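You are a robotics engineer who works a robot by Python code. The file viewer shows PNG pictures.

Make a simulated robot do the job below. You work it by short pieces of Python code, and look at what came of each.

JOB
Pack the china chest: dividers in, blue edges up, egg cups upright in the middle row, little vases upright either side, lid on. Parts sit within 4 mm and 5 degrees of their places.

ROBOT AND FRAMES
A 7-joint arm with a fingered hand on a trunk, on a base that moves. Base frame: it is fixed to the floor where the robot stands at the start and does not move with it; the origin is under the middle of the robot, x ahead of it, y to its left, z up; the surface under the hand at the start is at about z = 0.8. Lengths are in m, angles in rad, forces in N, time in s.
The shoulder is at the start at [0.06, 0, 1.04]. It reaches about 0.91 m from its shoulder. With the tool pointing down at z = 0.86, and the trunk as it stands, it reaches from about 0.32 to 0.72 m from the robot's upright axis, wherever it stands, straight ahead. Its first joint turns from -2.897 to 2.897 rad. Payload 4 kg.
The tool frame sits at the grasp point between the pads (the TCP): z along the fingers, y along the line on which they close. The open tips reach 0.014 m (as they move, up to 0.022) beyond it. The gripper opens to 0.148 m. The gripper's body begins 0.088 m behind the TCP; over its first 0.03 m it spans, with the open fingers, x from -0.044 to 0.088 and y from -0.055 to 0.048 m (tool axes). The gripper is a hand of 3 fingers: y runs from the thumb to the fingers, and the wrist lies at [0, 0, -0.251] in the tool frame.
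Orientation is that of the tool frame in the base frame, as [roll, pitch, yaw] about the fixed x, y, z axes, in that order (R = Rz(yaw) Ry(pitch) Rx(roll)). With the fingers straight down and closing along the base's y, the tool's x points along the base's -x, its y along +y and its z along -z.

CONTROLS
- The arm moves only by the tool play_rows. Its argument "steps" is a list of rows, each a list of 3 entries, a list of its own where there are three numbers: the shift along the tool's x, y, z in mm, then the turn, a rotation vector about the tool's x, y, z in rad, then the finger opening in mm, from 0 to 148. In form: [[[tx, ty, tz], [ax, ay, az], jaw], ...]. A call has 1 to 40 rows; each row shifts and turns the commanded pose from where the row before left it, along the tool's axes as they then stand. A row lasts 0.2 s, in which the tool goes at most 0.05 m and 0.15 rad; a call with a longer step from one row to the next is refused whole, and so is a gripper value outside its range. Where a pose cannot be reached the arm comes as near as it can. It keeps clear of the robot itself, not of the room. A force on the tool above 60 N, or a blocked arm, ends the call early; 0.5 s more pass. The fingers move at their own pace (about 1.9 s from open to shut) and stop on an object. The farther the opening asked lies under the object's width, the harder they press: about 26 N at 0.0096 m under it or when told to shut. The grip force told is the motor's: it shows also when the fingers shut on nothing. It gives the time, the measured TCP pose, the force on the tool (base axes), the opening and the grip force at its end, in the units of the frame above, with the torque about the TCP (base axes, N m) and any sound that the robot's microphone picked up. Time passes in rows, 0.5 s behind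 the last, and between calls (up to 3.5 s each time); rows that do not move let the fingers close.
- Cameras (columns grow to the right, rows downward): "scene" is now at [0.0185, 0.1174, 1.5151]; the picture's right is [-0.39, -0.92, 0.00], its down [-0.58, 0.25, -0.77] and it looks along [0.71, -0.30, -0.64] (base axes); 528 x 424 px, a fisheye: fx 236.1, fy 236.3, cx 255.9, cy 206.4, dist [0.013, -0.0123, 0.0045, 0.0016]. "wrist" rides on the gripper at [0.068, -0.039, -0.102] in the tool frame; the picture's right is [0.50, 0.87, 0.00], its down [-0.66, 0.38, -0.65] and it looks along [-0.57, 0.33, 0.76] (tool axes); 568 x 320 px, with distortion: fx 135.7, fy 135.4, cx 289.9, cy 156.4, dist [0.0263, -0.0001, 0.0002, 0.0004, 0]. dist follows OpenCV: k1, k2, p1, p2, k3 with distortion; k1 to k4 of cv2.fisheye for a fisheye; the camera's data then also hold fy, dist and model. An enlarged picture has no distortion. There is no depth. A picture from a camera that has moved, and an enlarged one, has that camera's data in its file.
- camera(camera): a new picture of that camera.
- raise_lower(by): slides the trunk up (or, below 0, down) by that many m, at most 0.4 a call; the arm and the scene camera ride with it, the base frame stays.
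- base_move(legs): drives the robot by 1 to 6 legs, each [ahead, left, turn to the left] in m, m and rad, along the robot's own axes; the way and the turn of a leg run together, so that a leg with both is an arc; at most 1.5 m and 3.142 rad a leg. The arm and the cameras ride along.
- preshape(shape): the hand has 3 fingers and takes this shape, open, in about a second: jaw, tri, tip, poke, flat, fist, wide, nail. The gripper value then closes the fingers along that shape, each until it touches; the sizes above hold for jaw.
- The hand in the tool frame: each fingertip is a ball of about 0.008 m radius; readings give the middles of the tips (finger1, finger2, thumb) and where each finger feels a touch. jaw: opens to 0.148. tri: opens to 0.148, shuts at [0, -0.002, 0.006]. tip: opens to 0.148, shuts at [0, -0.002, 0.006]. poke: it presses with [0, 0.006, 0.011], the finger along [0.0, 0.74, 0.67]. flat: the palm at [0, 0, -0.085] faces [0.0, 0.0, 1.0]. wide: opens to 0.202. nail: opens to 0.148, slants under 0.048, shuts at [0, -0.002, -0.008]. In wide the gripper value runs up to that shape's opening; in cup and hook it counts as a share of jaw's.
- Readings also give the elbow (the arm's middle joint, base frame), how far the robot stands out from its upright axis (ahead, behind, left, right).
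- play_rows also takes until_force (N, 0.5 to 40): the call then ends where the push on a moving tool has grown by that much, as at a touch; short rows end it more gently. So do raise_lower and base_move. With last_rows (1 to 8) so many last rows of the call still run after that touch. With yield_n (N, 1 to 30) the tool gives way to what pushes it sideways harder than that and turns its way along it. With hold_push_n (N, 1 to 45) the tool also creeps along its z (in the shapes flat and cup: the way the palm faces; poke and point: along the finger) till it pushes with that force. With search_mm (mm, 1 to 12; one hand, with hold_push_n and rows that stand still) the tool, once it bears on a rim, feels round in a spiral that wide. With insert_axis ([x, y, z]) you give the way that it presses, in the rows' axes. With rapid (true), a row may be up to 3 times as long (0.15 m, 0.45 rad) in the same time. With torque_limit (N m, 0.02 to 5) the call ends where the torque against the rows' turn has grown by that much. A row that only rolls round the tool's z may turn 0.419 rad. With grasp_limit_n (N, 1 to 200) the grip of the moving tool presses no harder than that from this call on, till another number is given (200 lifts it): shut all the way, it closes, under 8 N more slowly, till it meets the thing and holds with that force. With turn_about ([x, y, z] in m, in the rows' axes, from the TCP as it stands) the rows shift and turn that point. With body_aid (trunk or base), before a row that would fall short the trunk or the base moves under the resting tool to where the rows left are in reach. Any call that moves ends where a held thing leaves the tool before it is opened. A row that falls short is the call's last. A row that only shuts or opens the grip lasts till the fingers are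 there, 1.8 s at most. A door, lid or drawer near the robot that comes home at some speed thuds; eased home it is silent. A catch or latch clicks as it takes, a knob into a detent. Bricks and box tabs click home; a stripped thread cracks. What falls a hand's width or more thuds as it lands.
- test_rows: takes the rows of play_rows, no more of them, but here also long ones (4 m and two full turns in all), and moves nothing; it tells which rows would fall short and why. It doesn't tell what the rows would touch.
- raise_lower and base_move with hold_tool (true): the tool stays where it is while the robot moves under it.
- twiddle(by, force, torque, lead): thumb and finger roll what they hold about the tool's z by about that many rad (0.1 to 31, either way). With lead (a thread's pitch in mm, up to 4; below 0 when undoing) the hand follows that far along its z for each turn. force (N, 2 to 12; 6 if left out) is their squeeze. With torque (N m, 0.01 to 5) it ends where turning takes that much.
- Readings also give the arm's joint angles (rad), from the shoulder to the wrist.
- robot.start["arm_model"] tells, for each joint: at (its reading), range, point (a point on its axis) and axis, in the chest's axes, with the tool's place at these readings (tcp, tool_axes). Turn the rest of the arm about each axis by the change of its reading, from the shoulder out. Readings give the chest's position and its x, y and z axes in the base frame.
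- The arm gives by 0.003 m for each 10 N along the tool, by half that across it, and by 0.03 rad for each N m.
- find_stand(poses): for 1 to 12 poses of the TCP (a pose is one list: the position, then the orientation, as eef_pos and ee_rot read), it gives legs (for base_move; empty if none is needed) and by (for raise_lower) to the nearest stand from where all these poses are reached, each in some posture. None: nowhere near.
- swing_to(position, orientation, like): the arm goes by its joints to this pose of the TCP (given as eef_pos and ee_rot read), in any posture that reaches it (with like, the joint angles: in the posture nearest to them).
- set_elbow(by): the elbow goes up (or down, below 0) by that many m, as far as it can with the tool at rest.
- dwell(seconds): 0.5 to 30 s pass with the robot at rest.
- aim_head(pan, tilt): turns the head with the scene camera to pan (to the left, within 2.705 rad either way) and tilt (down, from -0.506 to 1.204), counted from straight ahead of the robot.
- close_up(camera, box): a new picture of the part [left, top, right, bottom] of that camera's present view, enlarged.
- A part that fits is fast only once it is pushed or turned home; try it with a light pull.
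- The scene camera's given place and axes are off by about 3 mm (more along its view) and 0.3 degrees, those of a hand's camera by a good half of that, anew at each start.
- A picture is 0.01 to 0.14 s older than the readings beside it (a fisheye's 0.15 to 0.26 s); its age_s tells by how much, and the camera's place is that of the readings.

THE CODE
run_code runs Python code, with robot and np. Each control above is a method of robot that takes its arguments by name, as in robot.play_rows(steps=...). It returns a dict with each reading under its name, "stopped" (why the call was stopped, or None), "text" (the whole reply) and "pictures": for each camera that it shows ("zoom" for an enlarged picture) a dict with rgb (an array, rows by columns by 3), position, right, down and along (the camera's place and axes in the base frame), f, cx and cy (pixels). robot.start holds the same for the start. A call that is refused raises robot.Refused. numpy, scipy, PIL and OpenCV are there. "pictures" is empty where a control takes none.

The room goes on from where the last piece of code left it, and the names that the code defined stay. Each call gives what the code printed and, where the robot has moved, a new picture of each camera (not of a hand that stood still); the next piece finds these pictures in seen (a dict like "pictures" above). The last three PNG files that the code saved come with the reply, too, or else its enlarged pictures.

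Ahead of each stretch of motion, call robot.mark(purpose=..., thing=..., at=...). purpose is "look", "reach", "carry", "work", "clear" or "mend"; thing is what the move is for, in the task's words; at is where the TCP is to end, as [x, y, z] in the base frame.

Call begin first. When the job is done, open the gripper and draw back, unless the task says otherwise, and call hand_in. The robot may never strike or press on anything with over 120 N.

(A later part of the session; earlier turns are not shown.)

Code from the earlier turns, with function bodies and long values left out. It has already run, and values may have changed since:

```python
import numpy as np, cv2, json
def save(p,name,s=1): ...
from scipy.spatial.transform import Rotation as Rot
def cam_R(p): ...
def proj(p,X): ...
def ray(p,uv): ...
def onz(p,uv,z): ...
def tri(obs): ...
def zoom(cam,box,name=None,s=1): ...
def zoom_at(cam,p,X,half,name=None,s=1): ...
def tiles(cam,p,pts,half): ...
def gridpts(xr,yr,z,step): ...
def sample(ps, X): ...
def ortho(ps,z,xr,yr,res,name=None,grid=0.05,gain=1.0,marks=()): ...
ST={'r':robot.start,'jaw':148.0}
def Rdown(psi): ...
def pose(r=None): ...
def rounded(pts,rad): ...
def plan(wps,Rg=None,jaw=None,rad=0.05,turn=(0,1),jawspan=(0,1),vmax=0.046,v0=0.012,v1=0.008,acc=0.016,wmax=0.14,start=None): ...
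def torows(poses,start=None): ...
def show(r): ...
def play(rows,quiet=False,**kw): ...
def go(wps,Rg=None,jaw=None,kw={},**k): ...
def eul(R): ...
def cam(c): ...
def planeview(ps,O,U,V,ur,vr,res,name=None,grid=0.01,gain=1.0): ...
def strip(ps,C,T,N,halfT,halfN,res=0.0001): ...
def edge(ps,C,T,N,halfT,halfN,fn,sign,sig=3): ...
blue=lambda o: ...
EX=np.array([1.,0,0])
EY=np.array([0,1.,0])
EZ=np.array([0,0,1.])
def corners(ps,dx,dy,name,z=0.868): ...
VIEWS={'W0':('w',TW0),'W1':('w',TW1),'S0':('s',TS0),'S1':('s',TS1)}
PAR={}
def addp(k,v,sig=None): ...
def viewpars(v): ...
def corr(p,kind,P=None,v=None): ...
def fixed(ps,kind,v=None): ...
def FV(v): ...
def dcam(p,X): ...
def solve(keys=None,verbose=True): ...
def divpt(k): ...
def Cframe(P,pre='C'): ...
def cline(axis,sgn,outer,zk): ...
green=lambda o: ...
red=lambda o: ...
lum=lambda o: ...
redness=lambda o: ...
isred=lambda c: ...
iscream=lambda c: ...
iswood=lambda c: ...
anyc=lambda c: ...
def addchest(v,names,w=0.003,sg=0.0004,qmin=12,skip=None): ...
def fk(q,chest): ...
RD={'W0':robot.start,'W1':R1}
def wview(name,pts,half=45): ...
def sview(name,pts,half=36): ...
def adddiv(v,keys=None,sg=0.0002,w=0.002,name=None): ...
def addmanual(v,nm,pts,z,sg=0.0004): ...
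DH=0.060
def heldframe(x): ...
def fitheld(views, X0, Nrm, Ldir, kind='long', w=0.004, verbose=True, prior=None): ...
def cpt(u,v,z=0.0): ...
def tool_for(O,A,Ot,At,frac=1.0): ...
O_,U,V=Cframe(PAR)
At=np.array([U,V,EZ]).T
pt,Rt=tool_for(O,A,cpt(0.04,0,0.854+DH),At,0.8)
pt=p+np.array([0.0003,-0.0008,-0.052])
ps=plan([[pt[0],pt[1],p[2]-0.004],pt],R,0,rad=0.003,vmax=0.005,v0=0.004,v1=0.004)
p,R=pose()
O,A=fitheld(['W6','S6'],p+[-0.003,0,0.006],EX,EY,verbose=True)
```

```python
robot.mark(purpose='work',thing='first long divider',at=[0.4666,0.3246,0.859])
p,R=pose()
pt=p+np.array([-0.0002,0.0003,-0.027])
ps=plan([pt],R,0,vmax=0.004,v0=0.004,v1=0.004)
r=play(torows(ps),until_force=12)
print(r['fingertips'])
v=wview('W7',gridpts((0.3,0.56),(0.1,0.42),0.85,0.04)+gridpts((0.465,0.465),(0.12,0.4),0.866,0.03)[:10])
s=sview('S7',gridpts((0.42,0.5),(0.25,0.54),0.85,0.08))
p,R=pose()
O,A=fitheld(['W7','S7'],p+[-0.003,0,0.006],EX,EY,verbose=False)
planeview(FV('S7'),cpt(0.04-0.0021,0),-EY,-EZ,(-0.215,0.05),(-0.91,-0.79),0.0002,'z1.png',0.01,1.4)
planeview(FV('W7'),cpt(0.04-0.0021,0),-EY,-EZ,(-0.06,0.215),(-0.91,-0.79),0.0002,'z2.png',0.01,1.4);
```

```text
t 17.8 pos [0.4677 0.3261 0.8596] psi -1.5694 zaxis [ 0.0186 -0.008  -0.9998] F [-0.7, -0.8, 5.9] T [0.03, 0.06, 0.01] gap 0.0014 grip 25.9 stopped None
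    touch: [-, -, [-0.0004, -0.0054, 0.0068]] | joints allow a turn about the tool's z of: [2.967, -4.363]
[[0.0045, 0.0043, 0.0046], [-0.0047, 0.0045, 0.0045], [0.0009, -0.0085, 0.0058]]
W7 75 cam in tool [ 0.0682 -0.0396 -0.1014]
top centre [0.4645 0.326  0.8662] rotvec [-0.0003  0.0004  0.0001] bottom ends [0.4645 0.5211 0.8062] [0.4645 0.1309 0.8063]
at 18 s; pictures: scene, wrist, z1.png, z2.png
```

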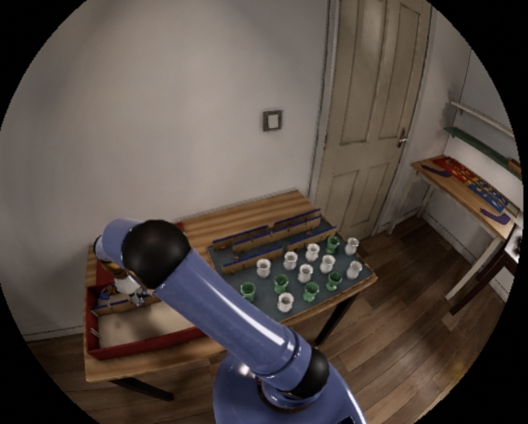

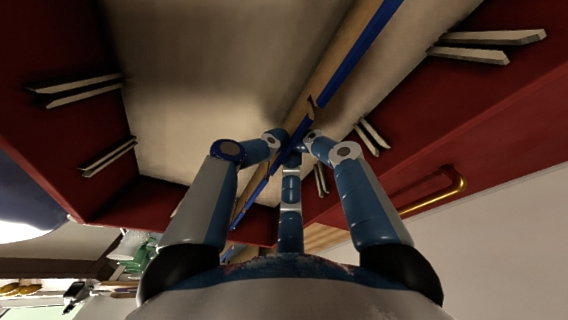

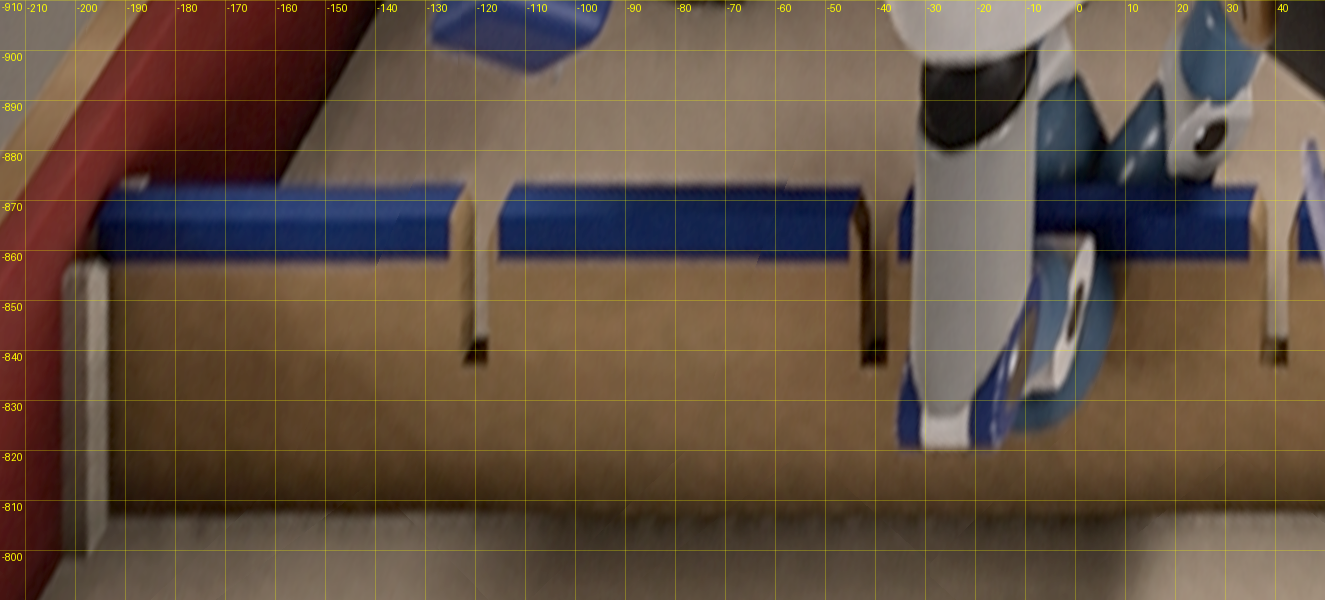

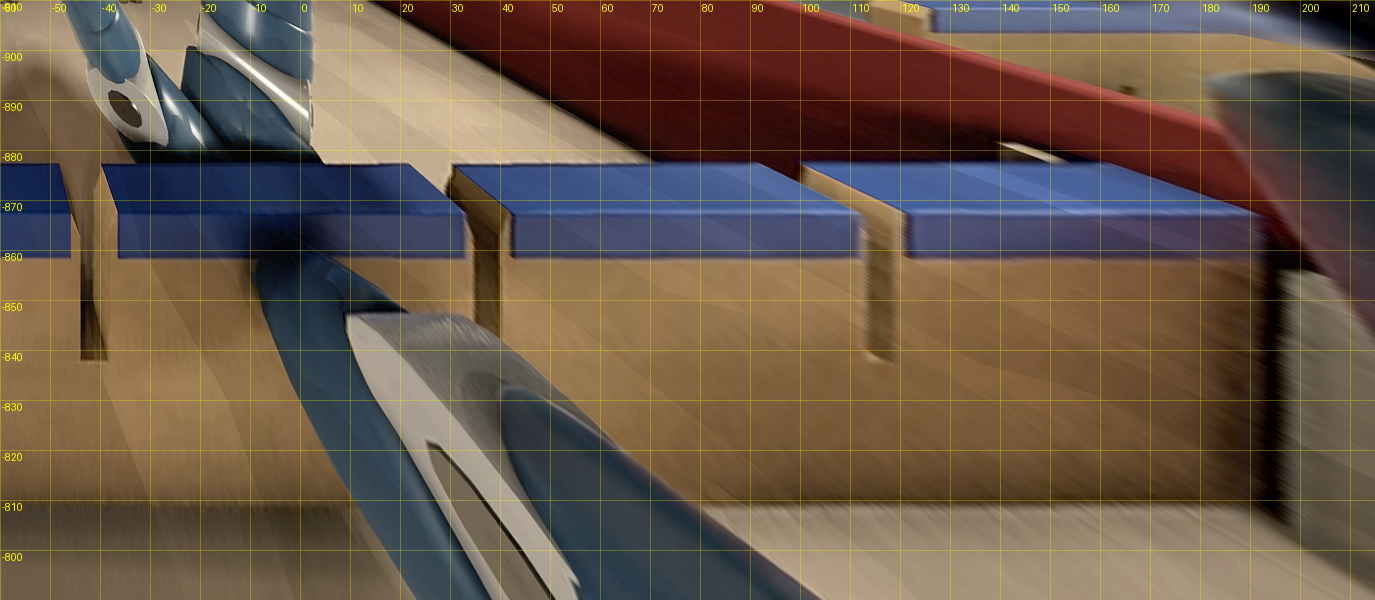

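```python
robot.mark(purpose='clear',thing='first long divider',at=[0.4677,0.3253,0.93])
p,R=pose()
r=play(torows([(p+[0,-0.0008,0.002],R,0)])+[[[0,0,0],[0,0,0],26]])
tgt=[PAR['r3x']-0.0021+0.0035,PAR['r3y'],0.860]
robot.mark(purpose='reach',thing='second long divider',at=tgt)
p,R=pose()
RAy=Rdown(-np.pi/2+0.002)
r=go([[p[0],p[1],0.935],[tgt[0],tgt[1],0.935],[tgt[0],tgt[1],0.89],tgt],RAy,32,rad=[0.045,0.04,0.001],turn=(0.1,0.6),jawspan=(0.1,0.3),v1=0.006,acc=0.014)
print(tgt,r['fingertips'])
zoom('wrist',[190,70,390,183],'z2.png',2);
```

```text
t 19.4 pos [0.467  0.3251 0.8565] psi -1.5694 zaxis [ 0.0176 -0.01   -0.9998] F [0.6, 0.0, 0.3] T [0.0, -0.01, 0.02] gap 0.0253 grip 0.1 stopped None
    joints allow a turn about the tool's z of: [2.967, -4.363]
t 23.6 pos [ 0.5809 -0.2338  0.8581] psi -1.5676 zaxis [-0.0026  0.004  -1.    ] F [0.0, -0.4, 0.0] T [0.0, 0.02, 0.01] gap 0.0324 grip 0.0 stopped None
    joints allow a turn about the tool's z of: [4.014, -2.967]
[0.5788972103274229, -0.23468257613523394, 0.86] [[0.02, 0.012, 0.0054], [-0.0209, 0.0125, 0.006], [0.0001, -0.0238, 0.0065]]
at 24 s; pictures: scene, wrist, z2.png
```

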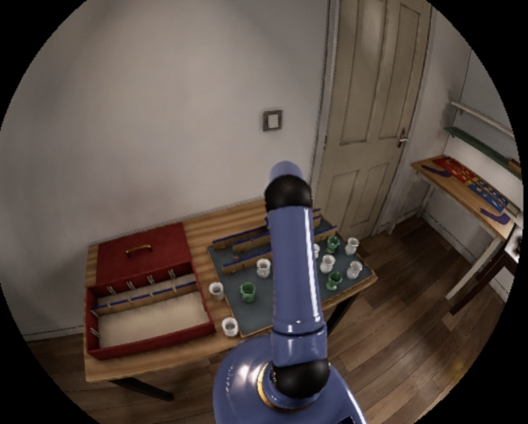

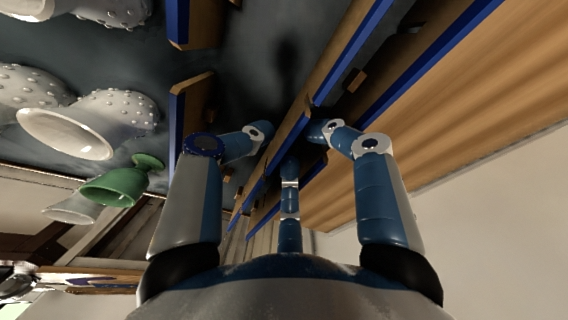

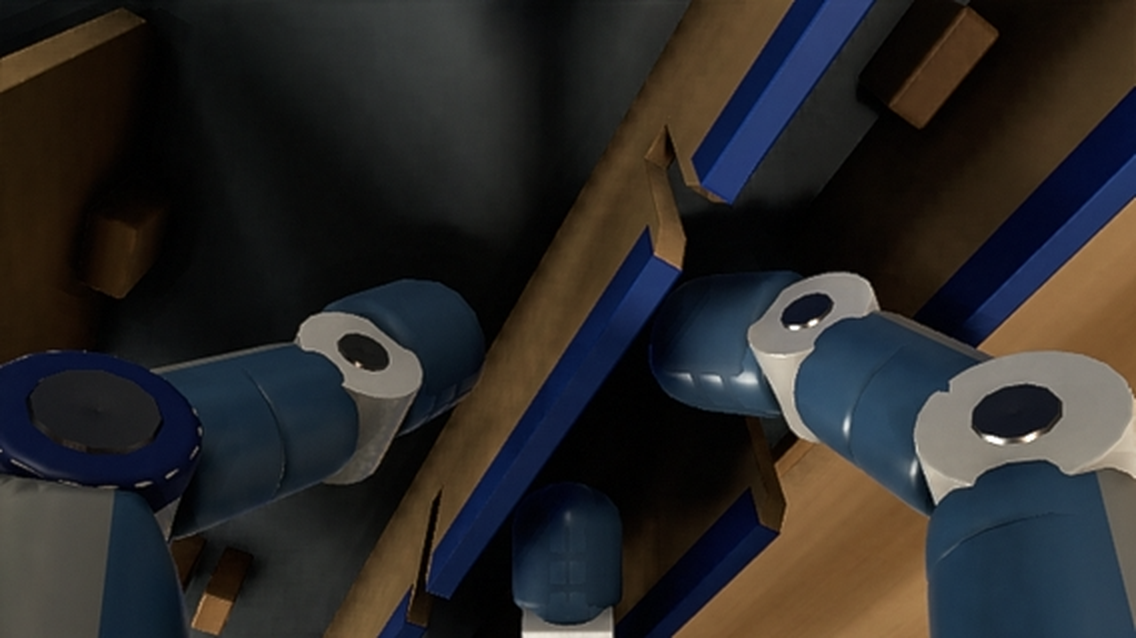

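```python
p,R=pose()
r=play(torows([(p+[-0.0028,-0.0006,0.001],R,26)])+[[[0,0,0],[0,0,0],0]])
print(r['fingertips'])
# how the camera's pose and the tool's reading relate
for k,rd in RD.items():
    if k[0]=='W':
        W=VIEWS[k][1][0]; p_,R_=pose(rd); Rc=cam_R(W).T
        print(k,np.round(R_.T@(W['position']-p_)*1000,1),np.round(Rot.from_matrix(R_.T@Rc).as_rotvec(),4))
```

```text
t 25.5 pos [ 0.5778 -0.2363  0.8592] psi -1.5686 zaxis [ 6.e-04  2.e-03 -1.e+00] F [-0.2, 1.5, 0.2] T [0.01, 0.06, 0.02] gap 0.0048 grip 25.8 stopped None
    touch: [[0.0019, 0.0004, 0.0048], -, [0.0003, -0.0051, 0.0055]] | joints allow a turn about the tool's z of: [4.014, -2.967]
[[0.004, 0.0039, 0.0046], [-0.0052, 0.0033, 0.0041], [-0.0006, -0.01, 0.0057]]
W0 [  68.2  -39.3 -102.1] [-0.6475 -0.3716  0.9998]
W1 [  68.8  -38.6 -101.5] [-0.6444 -0.373   1.0025]
W2 [  67.9  -39.  -101.6] [-0.6443 -0.372   0.9998]
W3 [  67.6  -39.3 -103. ] [-0.6445 -0.3728  0.9998]
W4 [  68.1  -39.5 -102.4] [-0.6466 -0.3739  1.0006]
W5 [  67.4  -38.2 -100.4] [-0.6421 -0.3716  1.0003]
W6 [  68.6  -38.6 -101.4] [-0.6424 -0.3733  1.0007]
W7 [  68.2  -39.6 -101.4] [-0.6436 -0.3738  1.0012]
at 25 s; pictures: scene, wrist
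```

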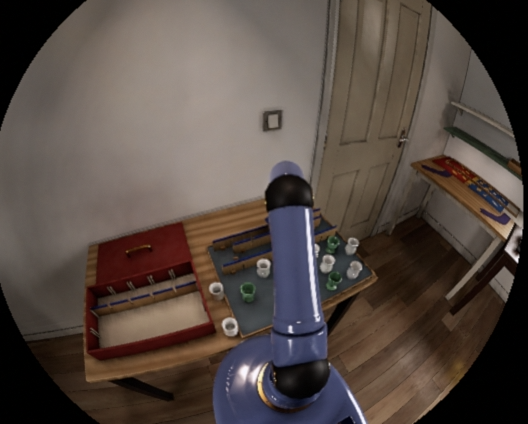

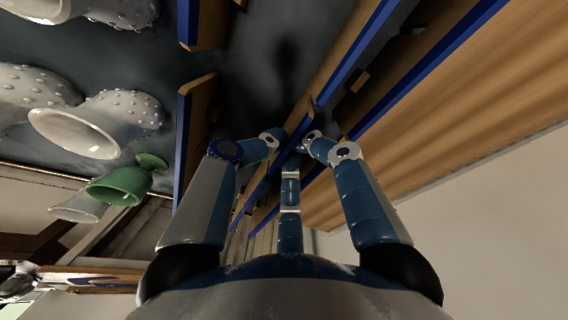

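```python
t=cpt(-0.04,0)+[0.0032,-0.0014,0]
robot.mark(purpose='carry',thing='second long divider',at=[t[0],t[1],0.859])
p,R=pose()
RC=Rdown(-np.pi/2+0.002)
r=go([[p[0],p[1],0.962],[t[0]+0.012,t[1]-0.04,0.96],[t[0],t[1],0.952],[t[0],t[1],0.939]],RC,0,rad=[0.03,0.03,0.01],v0=0.008,acc=0.012)
print(r['fingertips'])
def wpts(z): 
    p,R=pose(); return [p+R@np.array([a,-0.003,b]) for a in np.arange(-0.2,0.1,0.035) for b in (-0.006,0.05)]
v=wview('W8',gridpts((0.3,0.56),(0.1,0.42),0.86,0.045)+wpts(0))
s=sview('S8',gridpts((0.3,0.56),(0.15,0.54),0.87,0.09))
p,R=pose()
O,A=fitheld(['W8','S8'],p+[-0.003,0.0014,0.007],EX,EY,verbose=True)
print('targets',cpt(-0.04,0.195),cpt(-0.04,-0.195))
ortho(v,0.879,(0.28,0.58),(0.08,0.45),0.0003,'z1.png',0.02,1.4)
ortho(s,0.879,(0.26,0.66),(0.08,0.6),0.0004,'z2.png',0.02,1.4);
```

```text
t 30.0 pos [0.3845 0.3266 0.9394] psi -1.5676 zaxis [ 4.e-04  1.e-03 -1.e+00] F [0.0, 0.4, -1.2] T [-0.01, 0.02, -0.01] gap 0.0043 grip 25.6 stopped None
    touch: [-, -, [0.0007, -0.0038, 0.005]] | joints allow a turn about the tool's z of: [2.967, -4.538]
[[0.0045, 0.0054, 0.0049], [-0.0057, 0.0048, 0.0042], [-0.0002, -0.0092, 0.0042]]
W8 73 cam in tool [ 0.0668 -0.0388 -0.1007]
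S8 p [(0.195, 0.5), (0.125, 0.0), (0.115, 0.1), (0.045, 0.2), (-0.035, 0.6), (-0.045, 0.6), (-0.115, 0.7), (-0.125, 0.8)]
S8 t [(-0.143, 0.7), (-0.103, -0.6), (-0.083, -0.7), (-0.063, -0.6), (0.057, -0.1), (0.077, -0.1), (0.097, -0.0), (0.137, -0.0), (0.157, 0.2), (0.177, 0.4)]
S8 b [(0.057, -0.5), (0.077, -0.4), (0.097, -0.4), (0.137, -0.3), (0.157, -0.3), (0.177, -0.1)]
S8 e [(-0.143, -0.7), (-0.103, -0.5), (-0.083, -0.4), (-0.063, -0.3), (-0.023, -0.4), (-0.003, -0.3), (0.017, -0.2), (0.057, 0.0), (0.077, 0.1), (0.097, 0.2), (0.137, 0.5)]
W8 p [(0.045, 0.5), (0.035, 0.5), (-0.035, 0.1), (-0.045, 0.1), (-0.115, 0.1), (-0.125, 0.2)]
W8 t [(-0.183, 0.1), (-0.163, 0.1), (-0.143, 0.1), (-0.103, 0.1), (-0.083, 0.1), (-0.063, 0.1), (-0.023, 0.1), (-0.003, 0.1), (0.017, 0.1), (0.057, 0.1), (0.077, 0.1)]
W8 b [(-0.183, -0.3), (-0.163, -0.1), (-0.143, -0.1), (-0.103, -0.1), (-0.083, -0.1), (-0.063, -0.1), (-0.023, -0.1), (0.017, -0.1), (0.057, -0.1), (0.077, -0.1)]
W8 e [(-0.183, 0.6), (-0.163, 0.6), (-0.143, 0.4), (-0.103, 0.0), (-0.083, 0.0), (-0.003, -0.1), (0.017, 0.1), (0.057, -0.0), (0.077, -0.1), (0.097, -0.1)]
top centre [0.382  0.3267 0.9475] rotvec [-0.0008 -0.0204 -0.0224] bottom ends [0.3876 0.5217 0.8874] [0.3789 0.1316 0.8876]
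targets [0.38352378 0.51998198 0.        ] [0.38435396 0.12998286 0.        ]
at 30 s; pictures: scene, wrist, z1.png, z2.png
```

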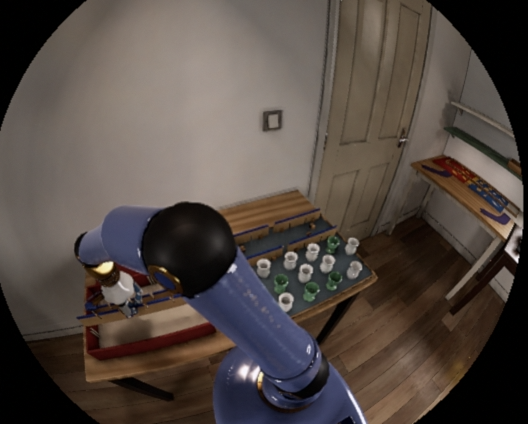

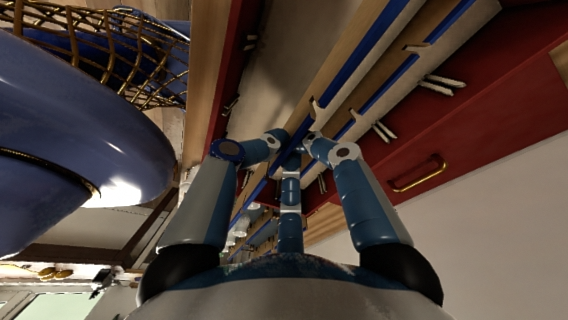

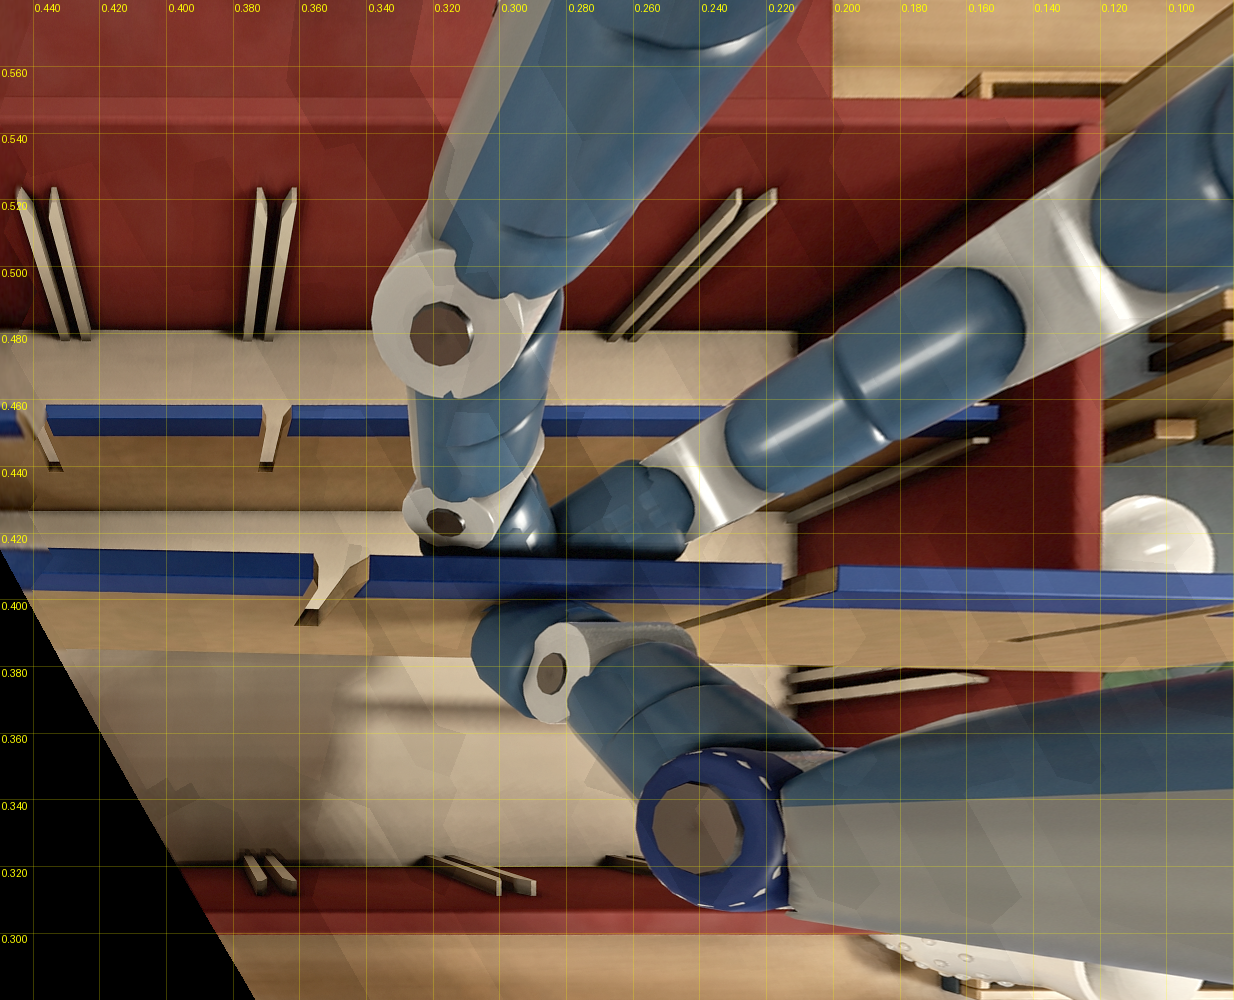

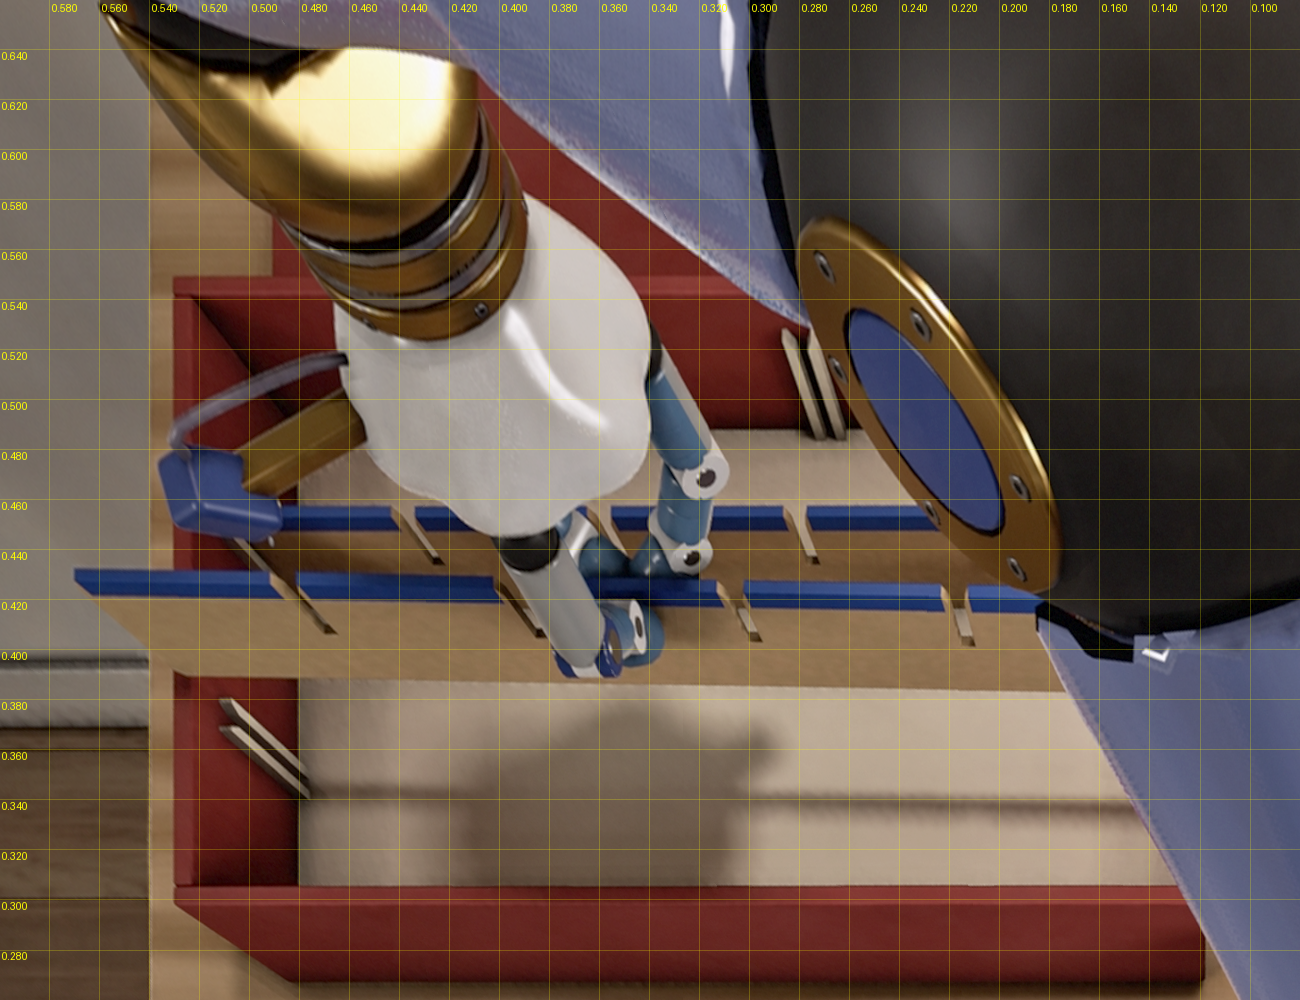

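```python
v=wview('W9',gridpts((0.3,0.56),(0.1,0.42),0.86,0.045)+wpts(0))
s=sview('S9',gridpts((0.3,0.56),(0.15,0.54),0.87,0.09))
print(VIEWS['W8'][1][0]['position'],VIEWS['W8'][1][-1]['position'],VIEWS['W9'][1][0]['position'],VIEWS['W9'][1][-1]['position'])
addchest('W9',['farfloor','nearfloor','rightfloor','farin','nearout','rightin2'],0.003)
addchest('W7',['farfloor','nearfloor','rightfloor','farin','nearin2','rightin2'],0.003)
addchest('S9',['leftfloor','nearin','leftout','farin','nearbot'],0.003)
_=solve(['w','s','C','T'])
print({k:round(v*1000,1) for k,v in PAR.items() if k[:2] in('W9','W7')})
O,A=fitheld(['W9','S9'],O,EX,EY,verbose=True)
print('targets',cpt(-0.04,0.195),cpt(-0.04,-0.195))
```

```text
W9 73 cam in tool [ 0.0668 -0.0388 -0.1007]
[0.3454 0.3932 1.0402] [0.3454 0.3932 1.0402] [0.3454 0.3932 1.0402] [0.3454 0.3932 1.0402]
W9 {'farfloor': [0.3, 0.4, 0.6, 0.9, 0.7], 'nearfloor': [1.5], 'rightfloor': [], 'farin': [-0.4, -0.2, -0.2, 0.4, 0.4, 0.7, 0.4], 'nearout': [1.2, 1.4, 1.4, 1.5], 'rightin2': [0.9]}
W7 {'farfloor': [-0.5, -0.4, -0.2], 'nearfloor': [-0.4, -0.2], 'rightfloor': [], 'farin': [-0.9, -0.8, -0.4, -0.4], 'nearin2': [-1.3, -1.4], 'rightin2': [0.7, 0.7, 0.3]}
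S9 {'leftfloor': [], 'nearin': [-0.4, -0.4, -0.4, -0.4, -0.1, -0.2], 'leftout': [0.1, 0.1, 0.1, -0.0, -0.0, -0.0], 'farin': [-0.1], 'nearbot': [-0.3, -0.2, -0.2, -0.1, 0.1]}
cost 99.8 n 333
wtx=-0.0±0.3  wrx=-3.4±0.8  wty=0.1±1.3  wry=-2.9±1.0  wtz=5.4±1.6  wrz=4.0±1.1  stx=5.7±1.2  srx=-2.6±1.4  sty=-1.5±1.8  sry=3.1±1.4  stz=-0.1±1.5  srz=-1.8±0.8  Cx=424.2±0.5  Cy=324.7±0.7  Cyaw=1.5±1.2  Ca=197.8±0.4  Cb=118.0±0.2  Ct=7.4±0.2  Czt=879.3±2.0  Czf=806.1±2.0  Tz=800.7±2.2
bad [(('W0', 'nearin', -0.18), [-1.3]), (('W4', 'nearin2', -0.06), [0.7]), (('W4', 'nearin2', -0.02), [0.7])]
{'W7_tx': 0.3, 'W7_rx': -0.4, 'W7_ty': 0.1, 'W7_ry': 1.0, 'W7_tz': 0.2, 'W7_rz': 0.2, 'W9_tx': -0.4, 'W9_rx': -0.2, 'W9_ty': 0.0, 'W9_ry': -0.8, 'W9_tz': -0.5, 'W9_rz': -0.6}
S9 p [(0.195, 0.5), (0.125, 0.6), (0.115, 0.6), (0.045, 0.7), (-0.035, 1.1), (-0.045, 1.2)]
S9 t [(-0.143, -0.1), (0.057, -0.7), (0.077, -0.6), (0.097, -0.6), (0.137, -0.5), (0.157, -0.3), (0.177, -0.0)]
S9 b [(0.177, -0.6)]
S9 e [(0.057, -0.8), (0.077, -0.7), (0.097, -0.6), (0.137, -0.2), (0.157, 0.6)]
W9 p [(0.045, 0.3), (0.035, 0.3), (-0.035, 0.2), (-0.045, 0.2), (-0.115, 0.1), (-0.125, 0.0)]
W9 t [(-0.183, -0.1), (-0.163, -0.1), (-0.143, -0.0), (-0.103, 0.1), (-0.083, 0.0), (-0.063, 0.1), (-0.023, 0.2), (-0.003, 0.2), (0.017, 0.2), (0.057, 0.3), (0.077, 0.4)]
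W9 b [(-0.183, -0.4), (-0.163, -0.3), (-0.143, -0.2), (-0.103, -0.2), (-0.083, -0.1), (-0.063, -0.1), (-0.023, -0.1), (0.017, 0.1), (0.057, 0.1), (0.077, 0.1)]
W9 e [(-0.183, 0.2), (-0.163, 0.3), (-0.143, 0.2), (-0.103, -0.2), (-0.083, -0.1), (-0.003, -0.1), (0.017, 0.0), (0.057, 0.1), (0.077, 0.0), (0.097, 0.1)]
top centre [0.3815 0.3261 0.9476] rotvec [-0.0009 -0.0166 -0.024 ] bottom ends [0.3872 0.5209 0.8874] [0.3779 0.1312 0.8877]
targets [0.38391691 0.51960782 0.        ] [0.38451146 0.12960827 0.        ]
at 30 s; pictures: 1001_zoom.png, 1002_zoom.png, 1003_zoom.png
```

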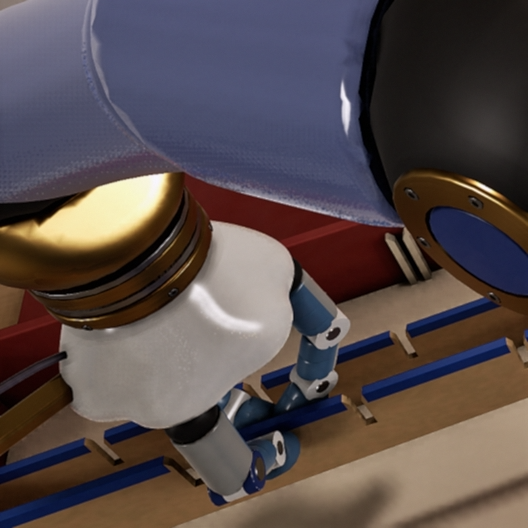

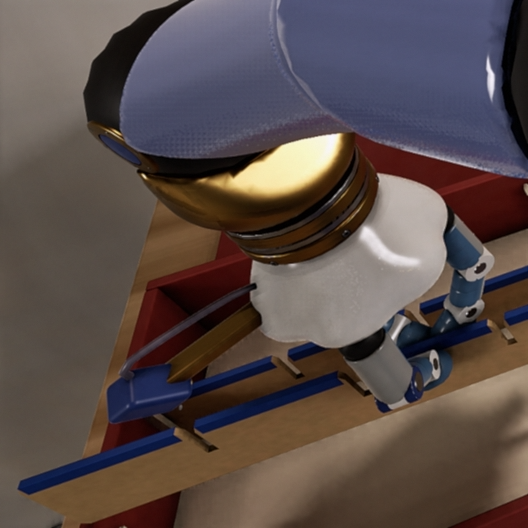

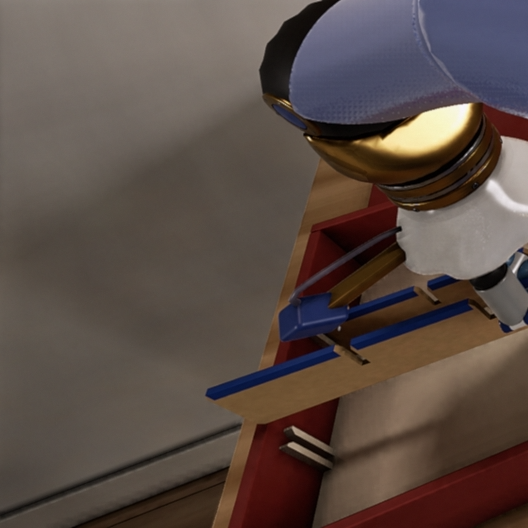

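```python
O_,U,V=Cframe(PAR); At=np.array([U,V,EZ]).T
pt,Rt=tool_for(O,A,cpt(-0.04,0,0.869+DH),At,0.95)
p,R=pose(); print(pt,p)
ps=plan([[pt[0],pt[1],p[2]-0.003],pt],Rt,0,rad=0.003,turn=(0,0.3),vmax=0.005,v0=0.003,v1=0.003)
r=play(torows(ps)+[[[0,0,0],[0,0,0],0]],until_force=5)
def lookheld(n,off,Nrm,Ldir,kind='long',verbose=False):
    v=wview('W%d'%n,gridpts((0.3,0.56),(0.1,0.5),0.86,0.05)+wpts(0))
    s=sview('S%d'%n,gridpts((0.3,0.56),(0.15,0.54),0.87,0.09))
    p,R=pose()
    return fitheld(['W%d'%n,'S%d'%n],p+off,Nrm,Ldir,kind,verbose=verbose)
O,A=lookheld(10,[-0.003,0,0.008],EX,EY,verbose=True)
print('targets',cpt(-0.04,0.195),cpt(-0.04,-0.195))
zoom_at('scene',seen['scene'],cpt(-0.04,0.17,0.86),25,'z1.png',1.5)
zoom_at('wrist',VIEWS['W10'][1][0],cpt(-0.04,-0.19,0.86),45,'z2.png',2);
```

```text
[0.38697379 0.32518652 0.92079161] [0.3845 0.3266 0.9394]
t 31.4 pos [0.3859 0.3244 0.921 ] psi -1.5435 zaxis [-0.0127  0.0047 -0.9999] F [0.1, 0.0, -1.0] T [0.03, 0.01, -0.02] gap 0.0043 grip 25.4 stopped None
    touch: [-, -, [0.0004, -0.0044, 0.0051]] | joints allow a turn about the tool's z of: [3.142, -4.538]
W10 66 cam in tool [ 0.0673 -0.0381 -0.1019]
S10 p [(0.195, 0.4), (0.125, 0.7), (0.115, 0.6), (0.045, 0.7), (-0.035, 1.0), (-0.045, 1.0)]
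S10 t [(-0.083, -1.2), (-0.063, -1.1), (0.057, -0.7), (0.077, -0.6), (0.097, -0.6), (0.137, -0.6), (0.157, -0.5), (0.177, -0.3)]
S10 b []
S10 e [(0.017, -0.5), (0.057, -0.5), (0.077, -0.5), (0.097, -0.6), (0.137, -0.3), (0.157, 0.0), (0.177, 0.7)]
W10 p [(0.045, 0.2), (0.035, 0.2), (-0.035, 0.2), (-0.045, 0.2), (-0.115, 0.1), (-0.125, 0.1)]
W10 t [(-0.183, 0.1), (-0.163, 0.0), (-0.143, -0.0), (-0.103, 0.1), (-0.083, 0.0), (-0.063, 0.0), (-0.023, 0.1), (-0.003, 0.1), (0.017, 0.2), (0.057, 0.3), (0.077, 0.3), (0.097, 0.3)]
W10 b [(-0.183, -0.3), (-0.163, -0.2), (-0.143, -0.2), (-0.103, -0.1), (-0.083, -0.1), (-0.063, -0.1), (-0.023, -0.1), (0.017, 0.0), (0.057, 0.0), (0.077, 0.0), (0.097, 0.1)]
W10 e [(-0.183, 0.3), (-0.163, -0.2), (-0.143, 0.1), (-0.103, -0.0), (-0.083, -0.1), (-0.003, 0.0), (0.017, 0.1), (0.057, 0.1), (0.077, 0.1)]
top centre [0.3843 0.3242 0.9297] rotvec [ 0.0033 -0.0049 -0.0006] bottom ends [0.3847 0.5193 0.8704] [0.3845 0.1295 0.8691]
targets [0.38391691 0.51960782 0.        ] [0.38451146 0.12960827 0.        ]
at 31 s; pictures: scene, wrist, z1.png, z2.png
```

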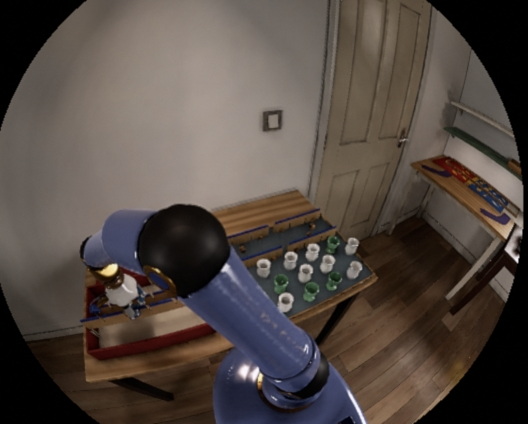

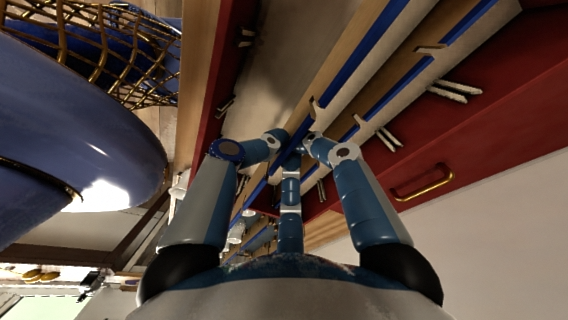

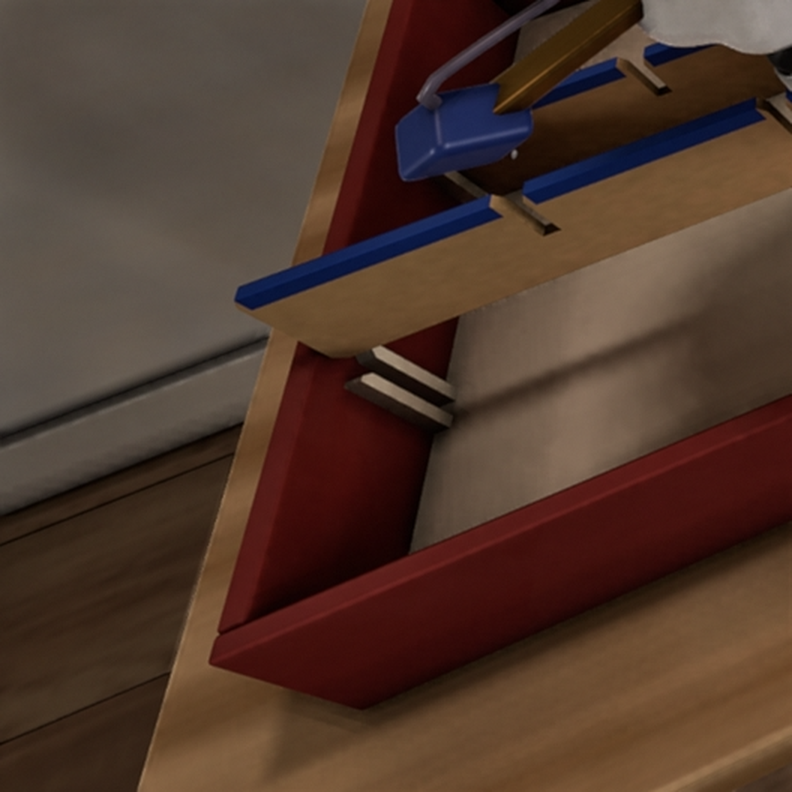

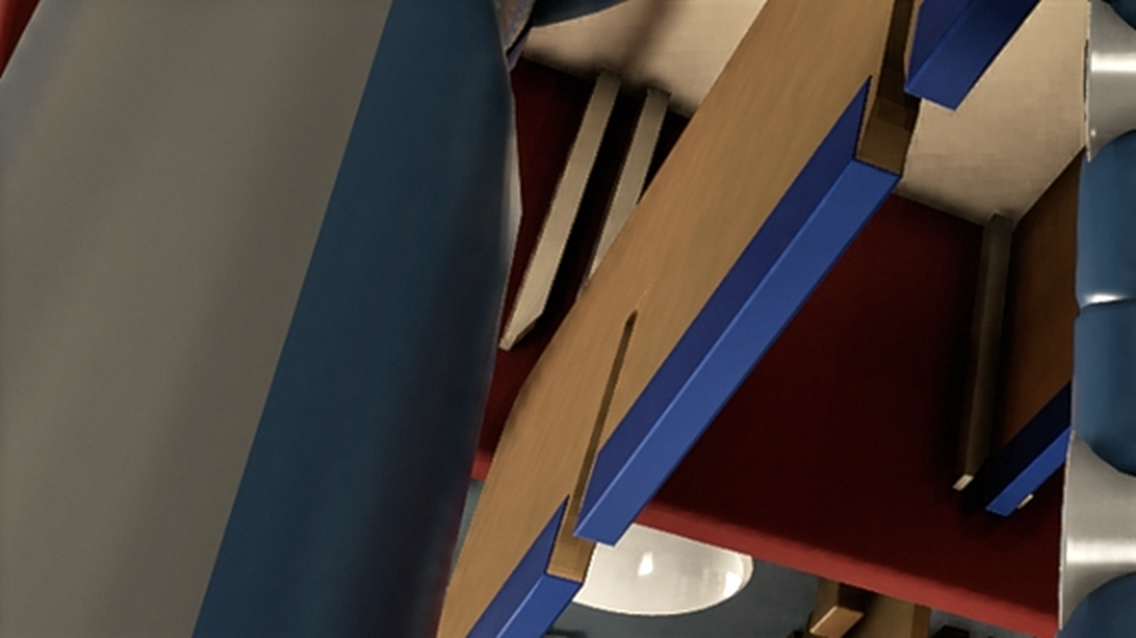

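```python
p,R=pose()
pt=p+np.array([0.0,0.0005,-0.0655])
robot.mark(purpose='work',thing='second long divider',at=pt.tolist())
ps=plan([pt],R,0,vmax=0.005,v0=0.004,v1=0.004)
r=play(torows(ps),until_force=12)
O,A=lookheld(11,[-0.002,0,0.008],EX,EY)
ortho(FV('S11'),0.866,(0.28,0.58),(0.1,0.56),0.0004,'z1.png',0.02,1.4);
```

```text
t 34.6 pos [0.3865 0.3227 0.8581] psi -1.5465 zaxis [-0.0127  0.0057 -0.9999] F [-1.6, 2.0, 1.6] T [0.05, -0.02, 0.02] gap 0.0043 grip 26.3 stopped None
    touch: [-, -, [-0.0007, -0.0041, 0.0055]] | joints allow a turn about the tool's z of: [3.142, -4.538]
W11 62 cam in tool [ 0.0689 -0.0375 -0.1005]
top centre [0.3854 0.3245 0.8659] rotvec [0.0045 0.0152 0.0019] bottom ends [0.3841 0.5197 0.8068] [0.3848 0.1299 0.805 ]
at 35 s; pictures: scene, wrist, z1.png
```

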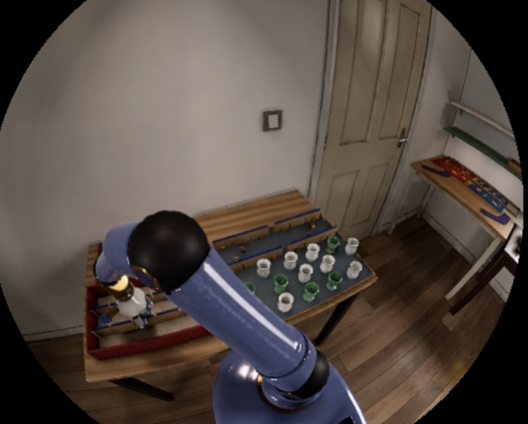

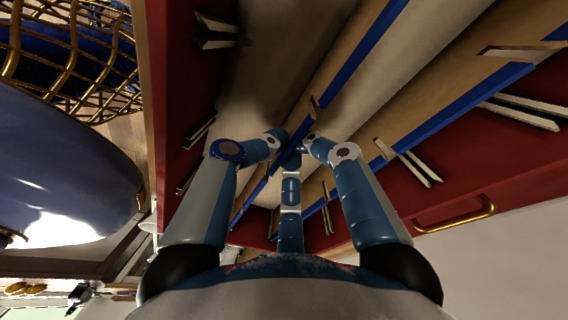

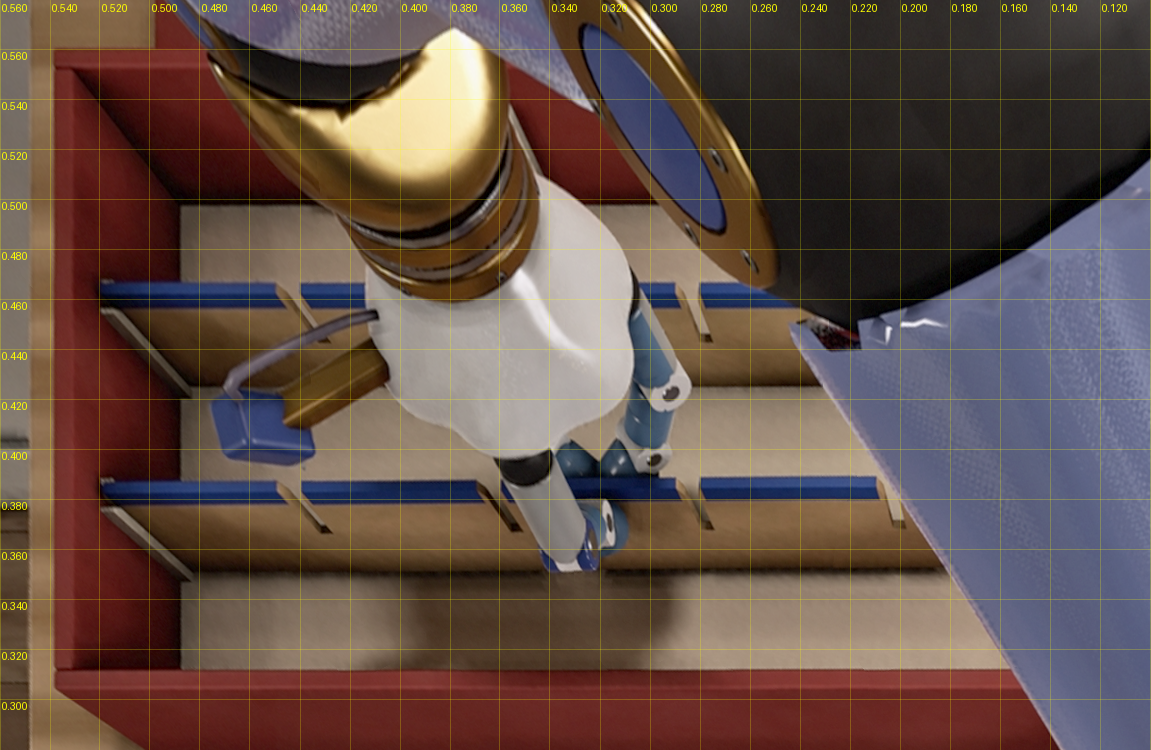

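```python
ortho(FV('S4'),0.874,(0.25,0.51),(-0.49,0.01),0.0004,'z1.png',0.02,1.0)
ortho(FV('W3'),0.874,(0.25,0.51),(-0.49,0.01),0.0004,'z2.png',0.02,1.0)
ortho(FV('W0'),0.874,(0.25,0.51),(-0.3,0.2),0.0004,'z3.png',0.02,1.0);
```

```text
at 35 s; pictures: z1.png, z2.png, z3.png
```

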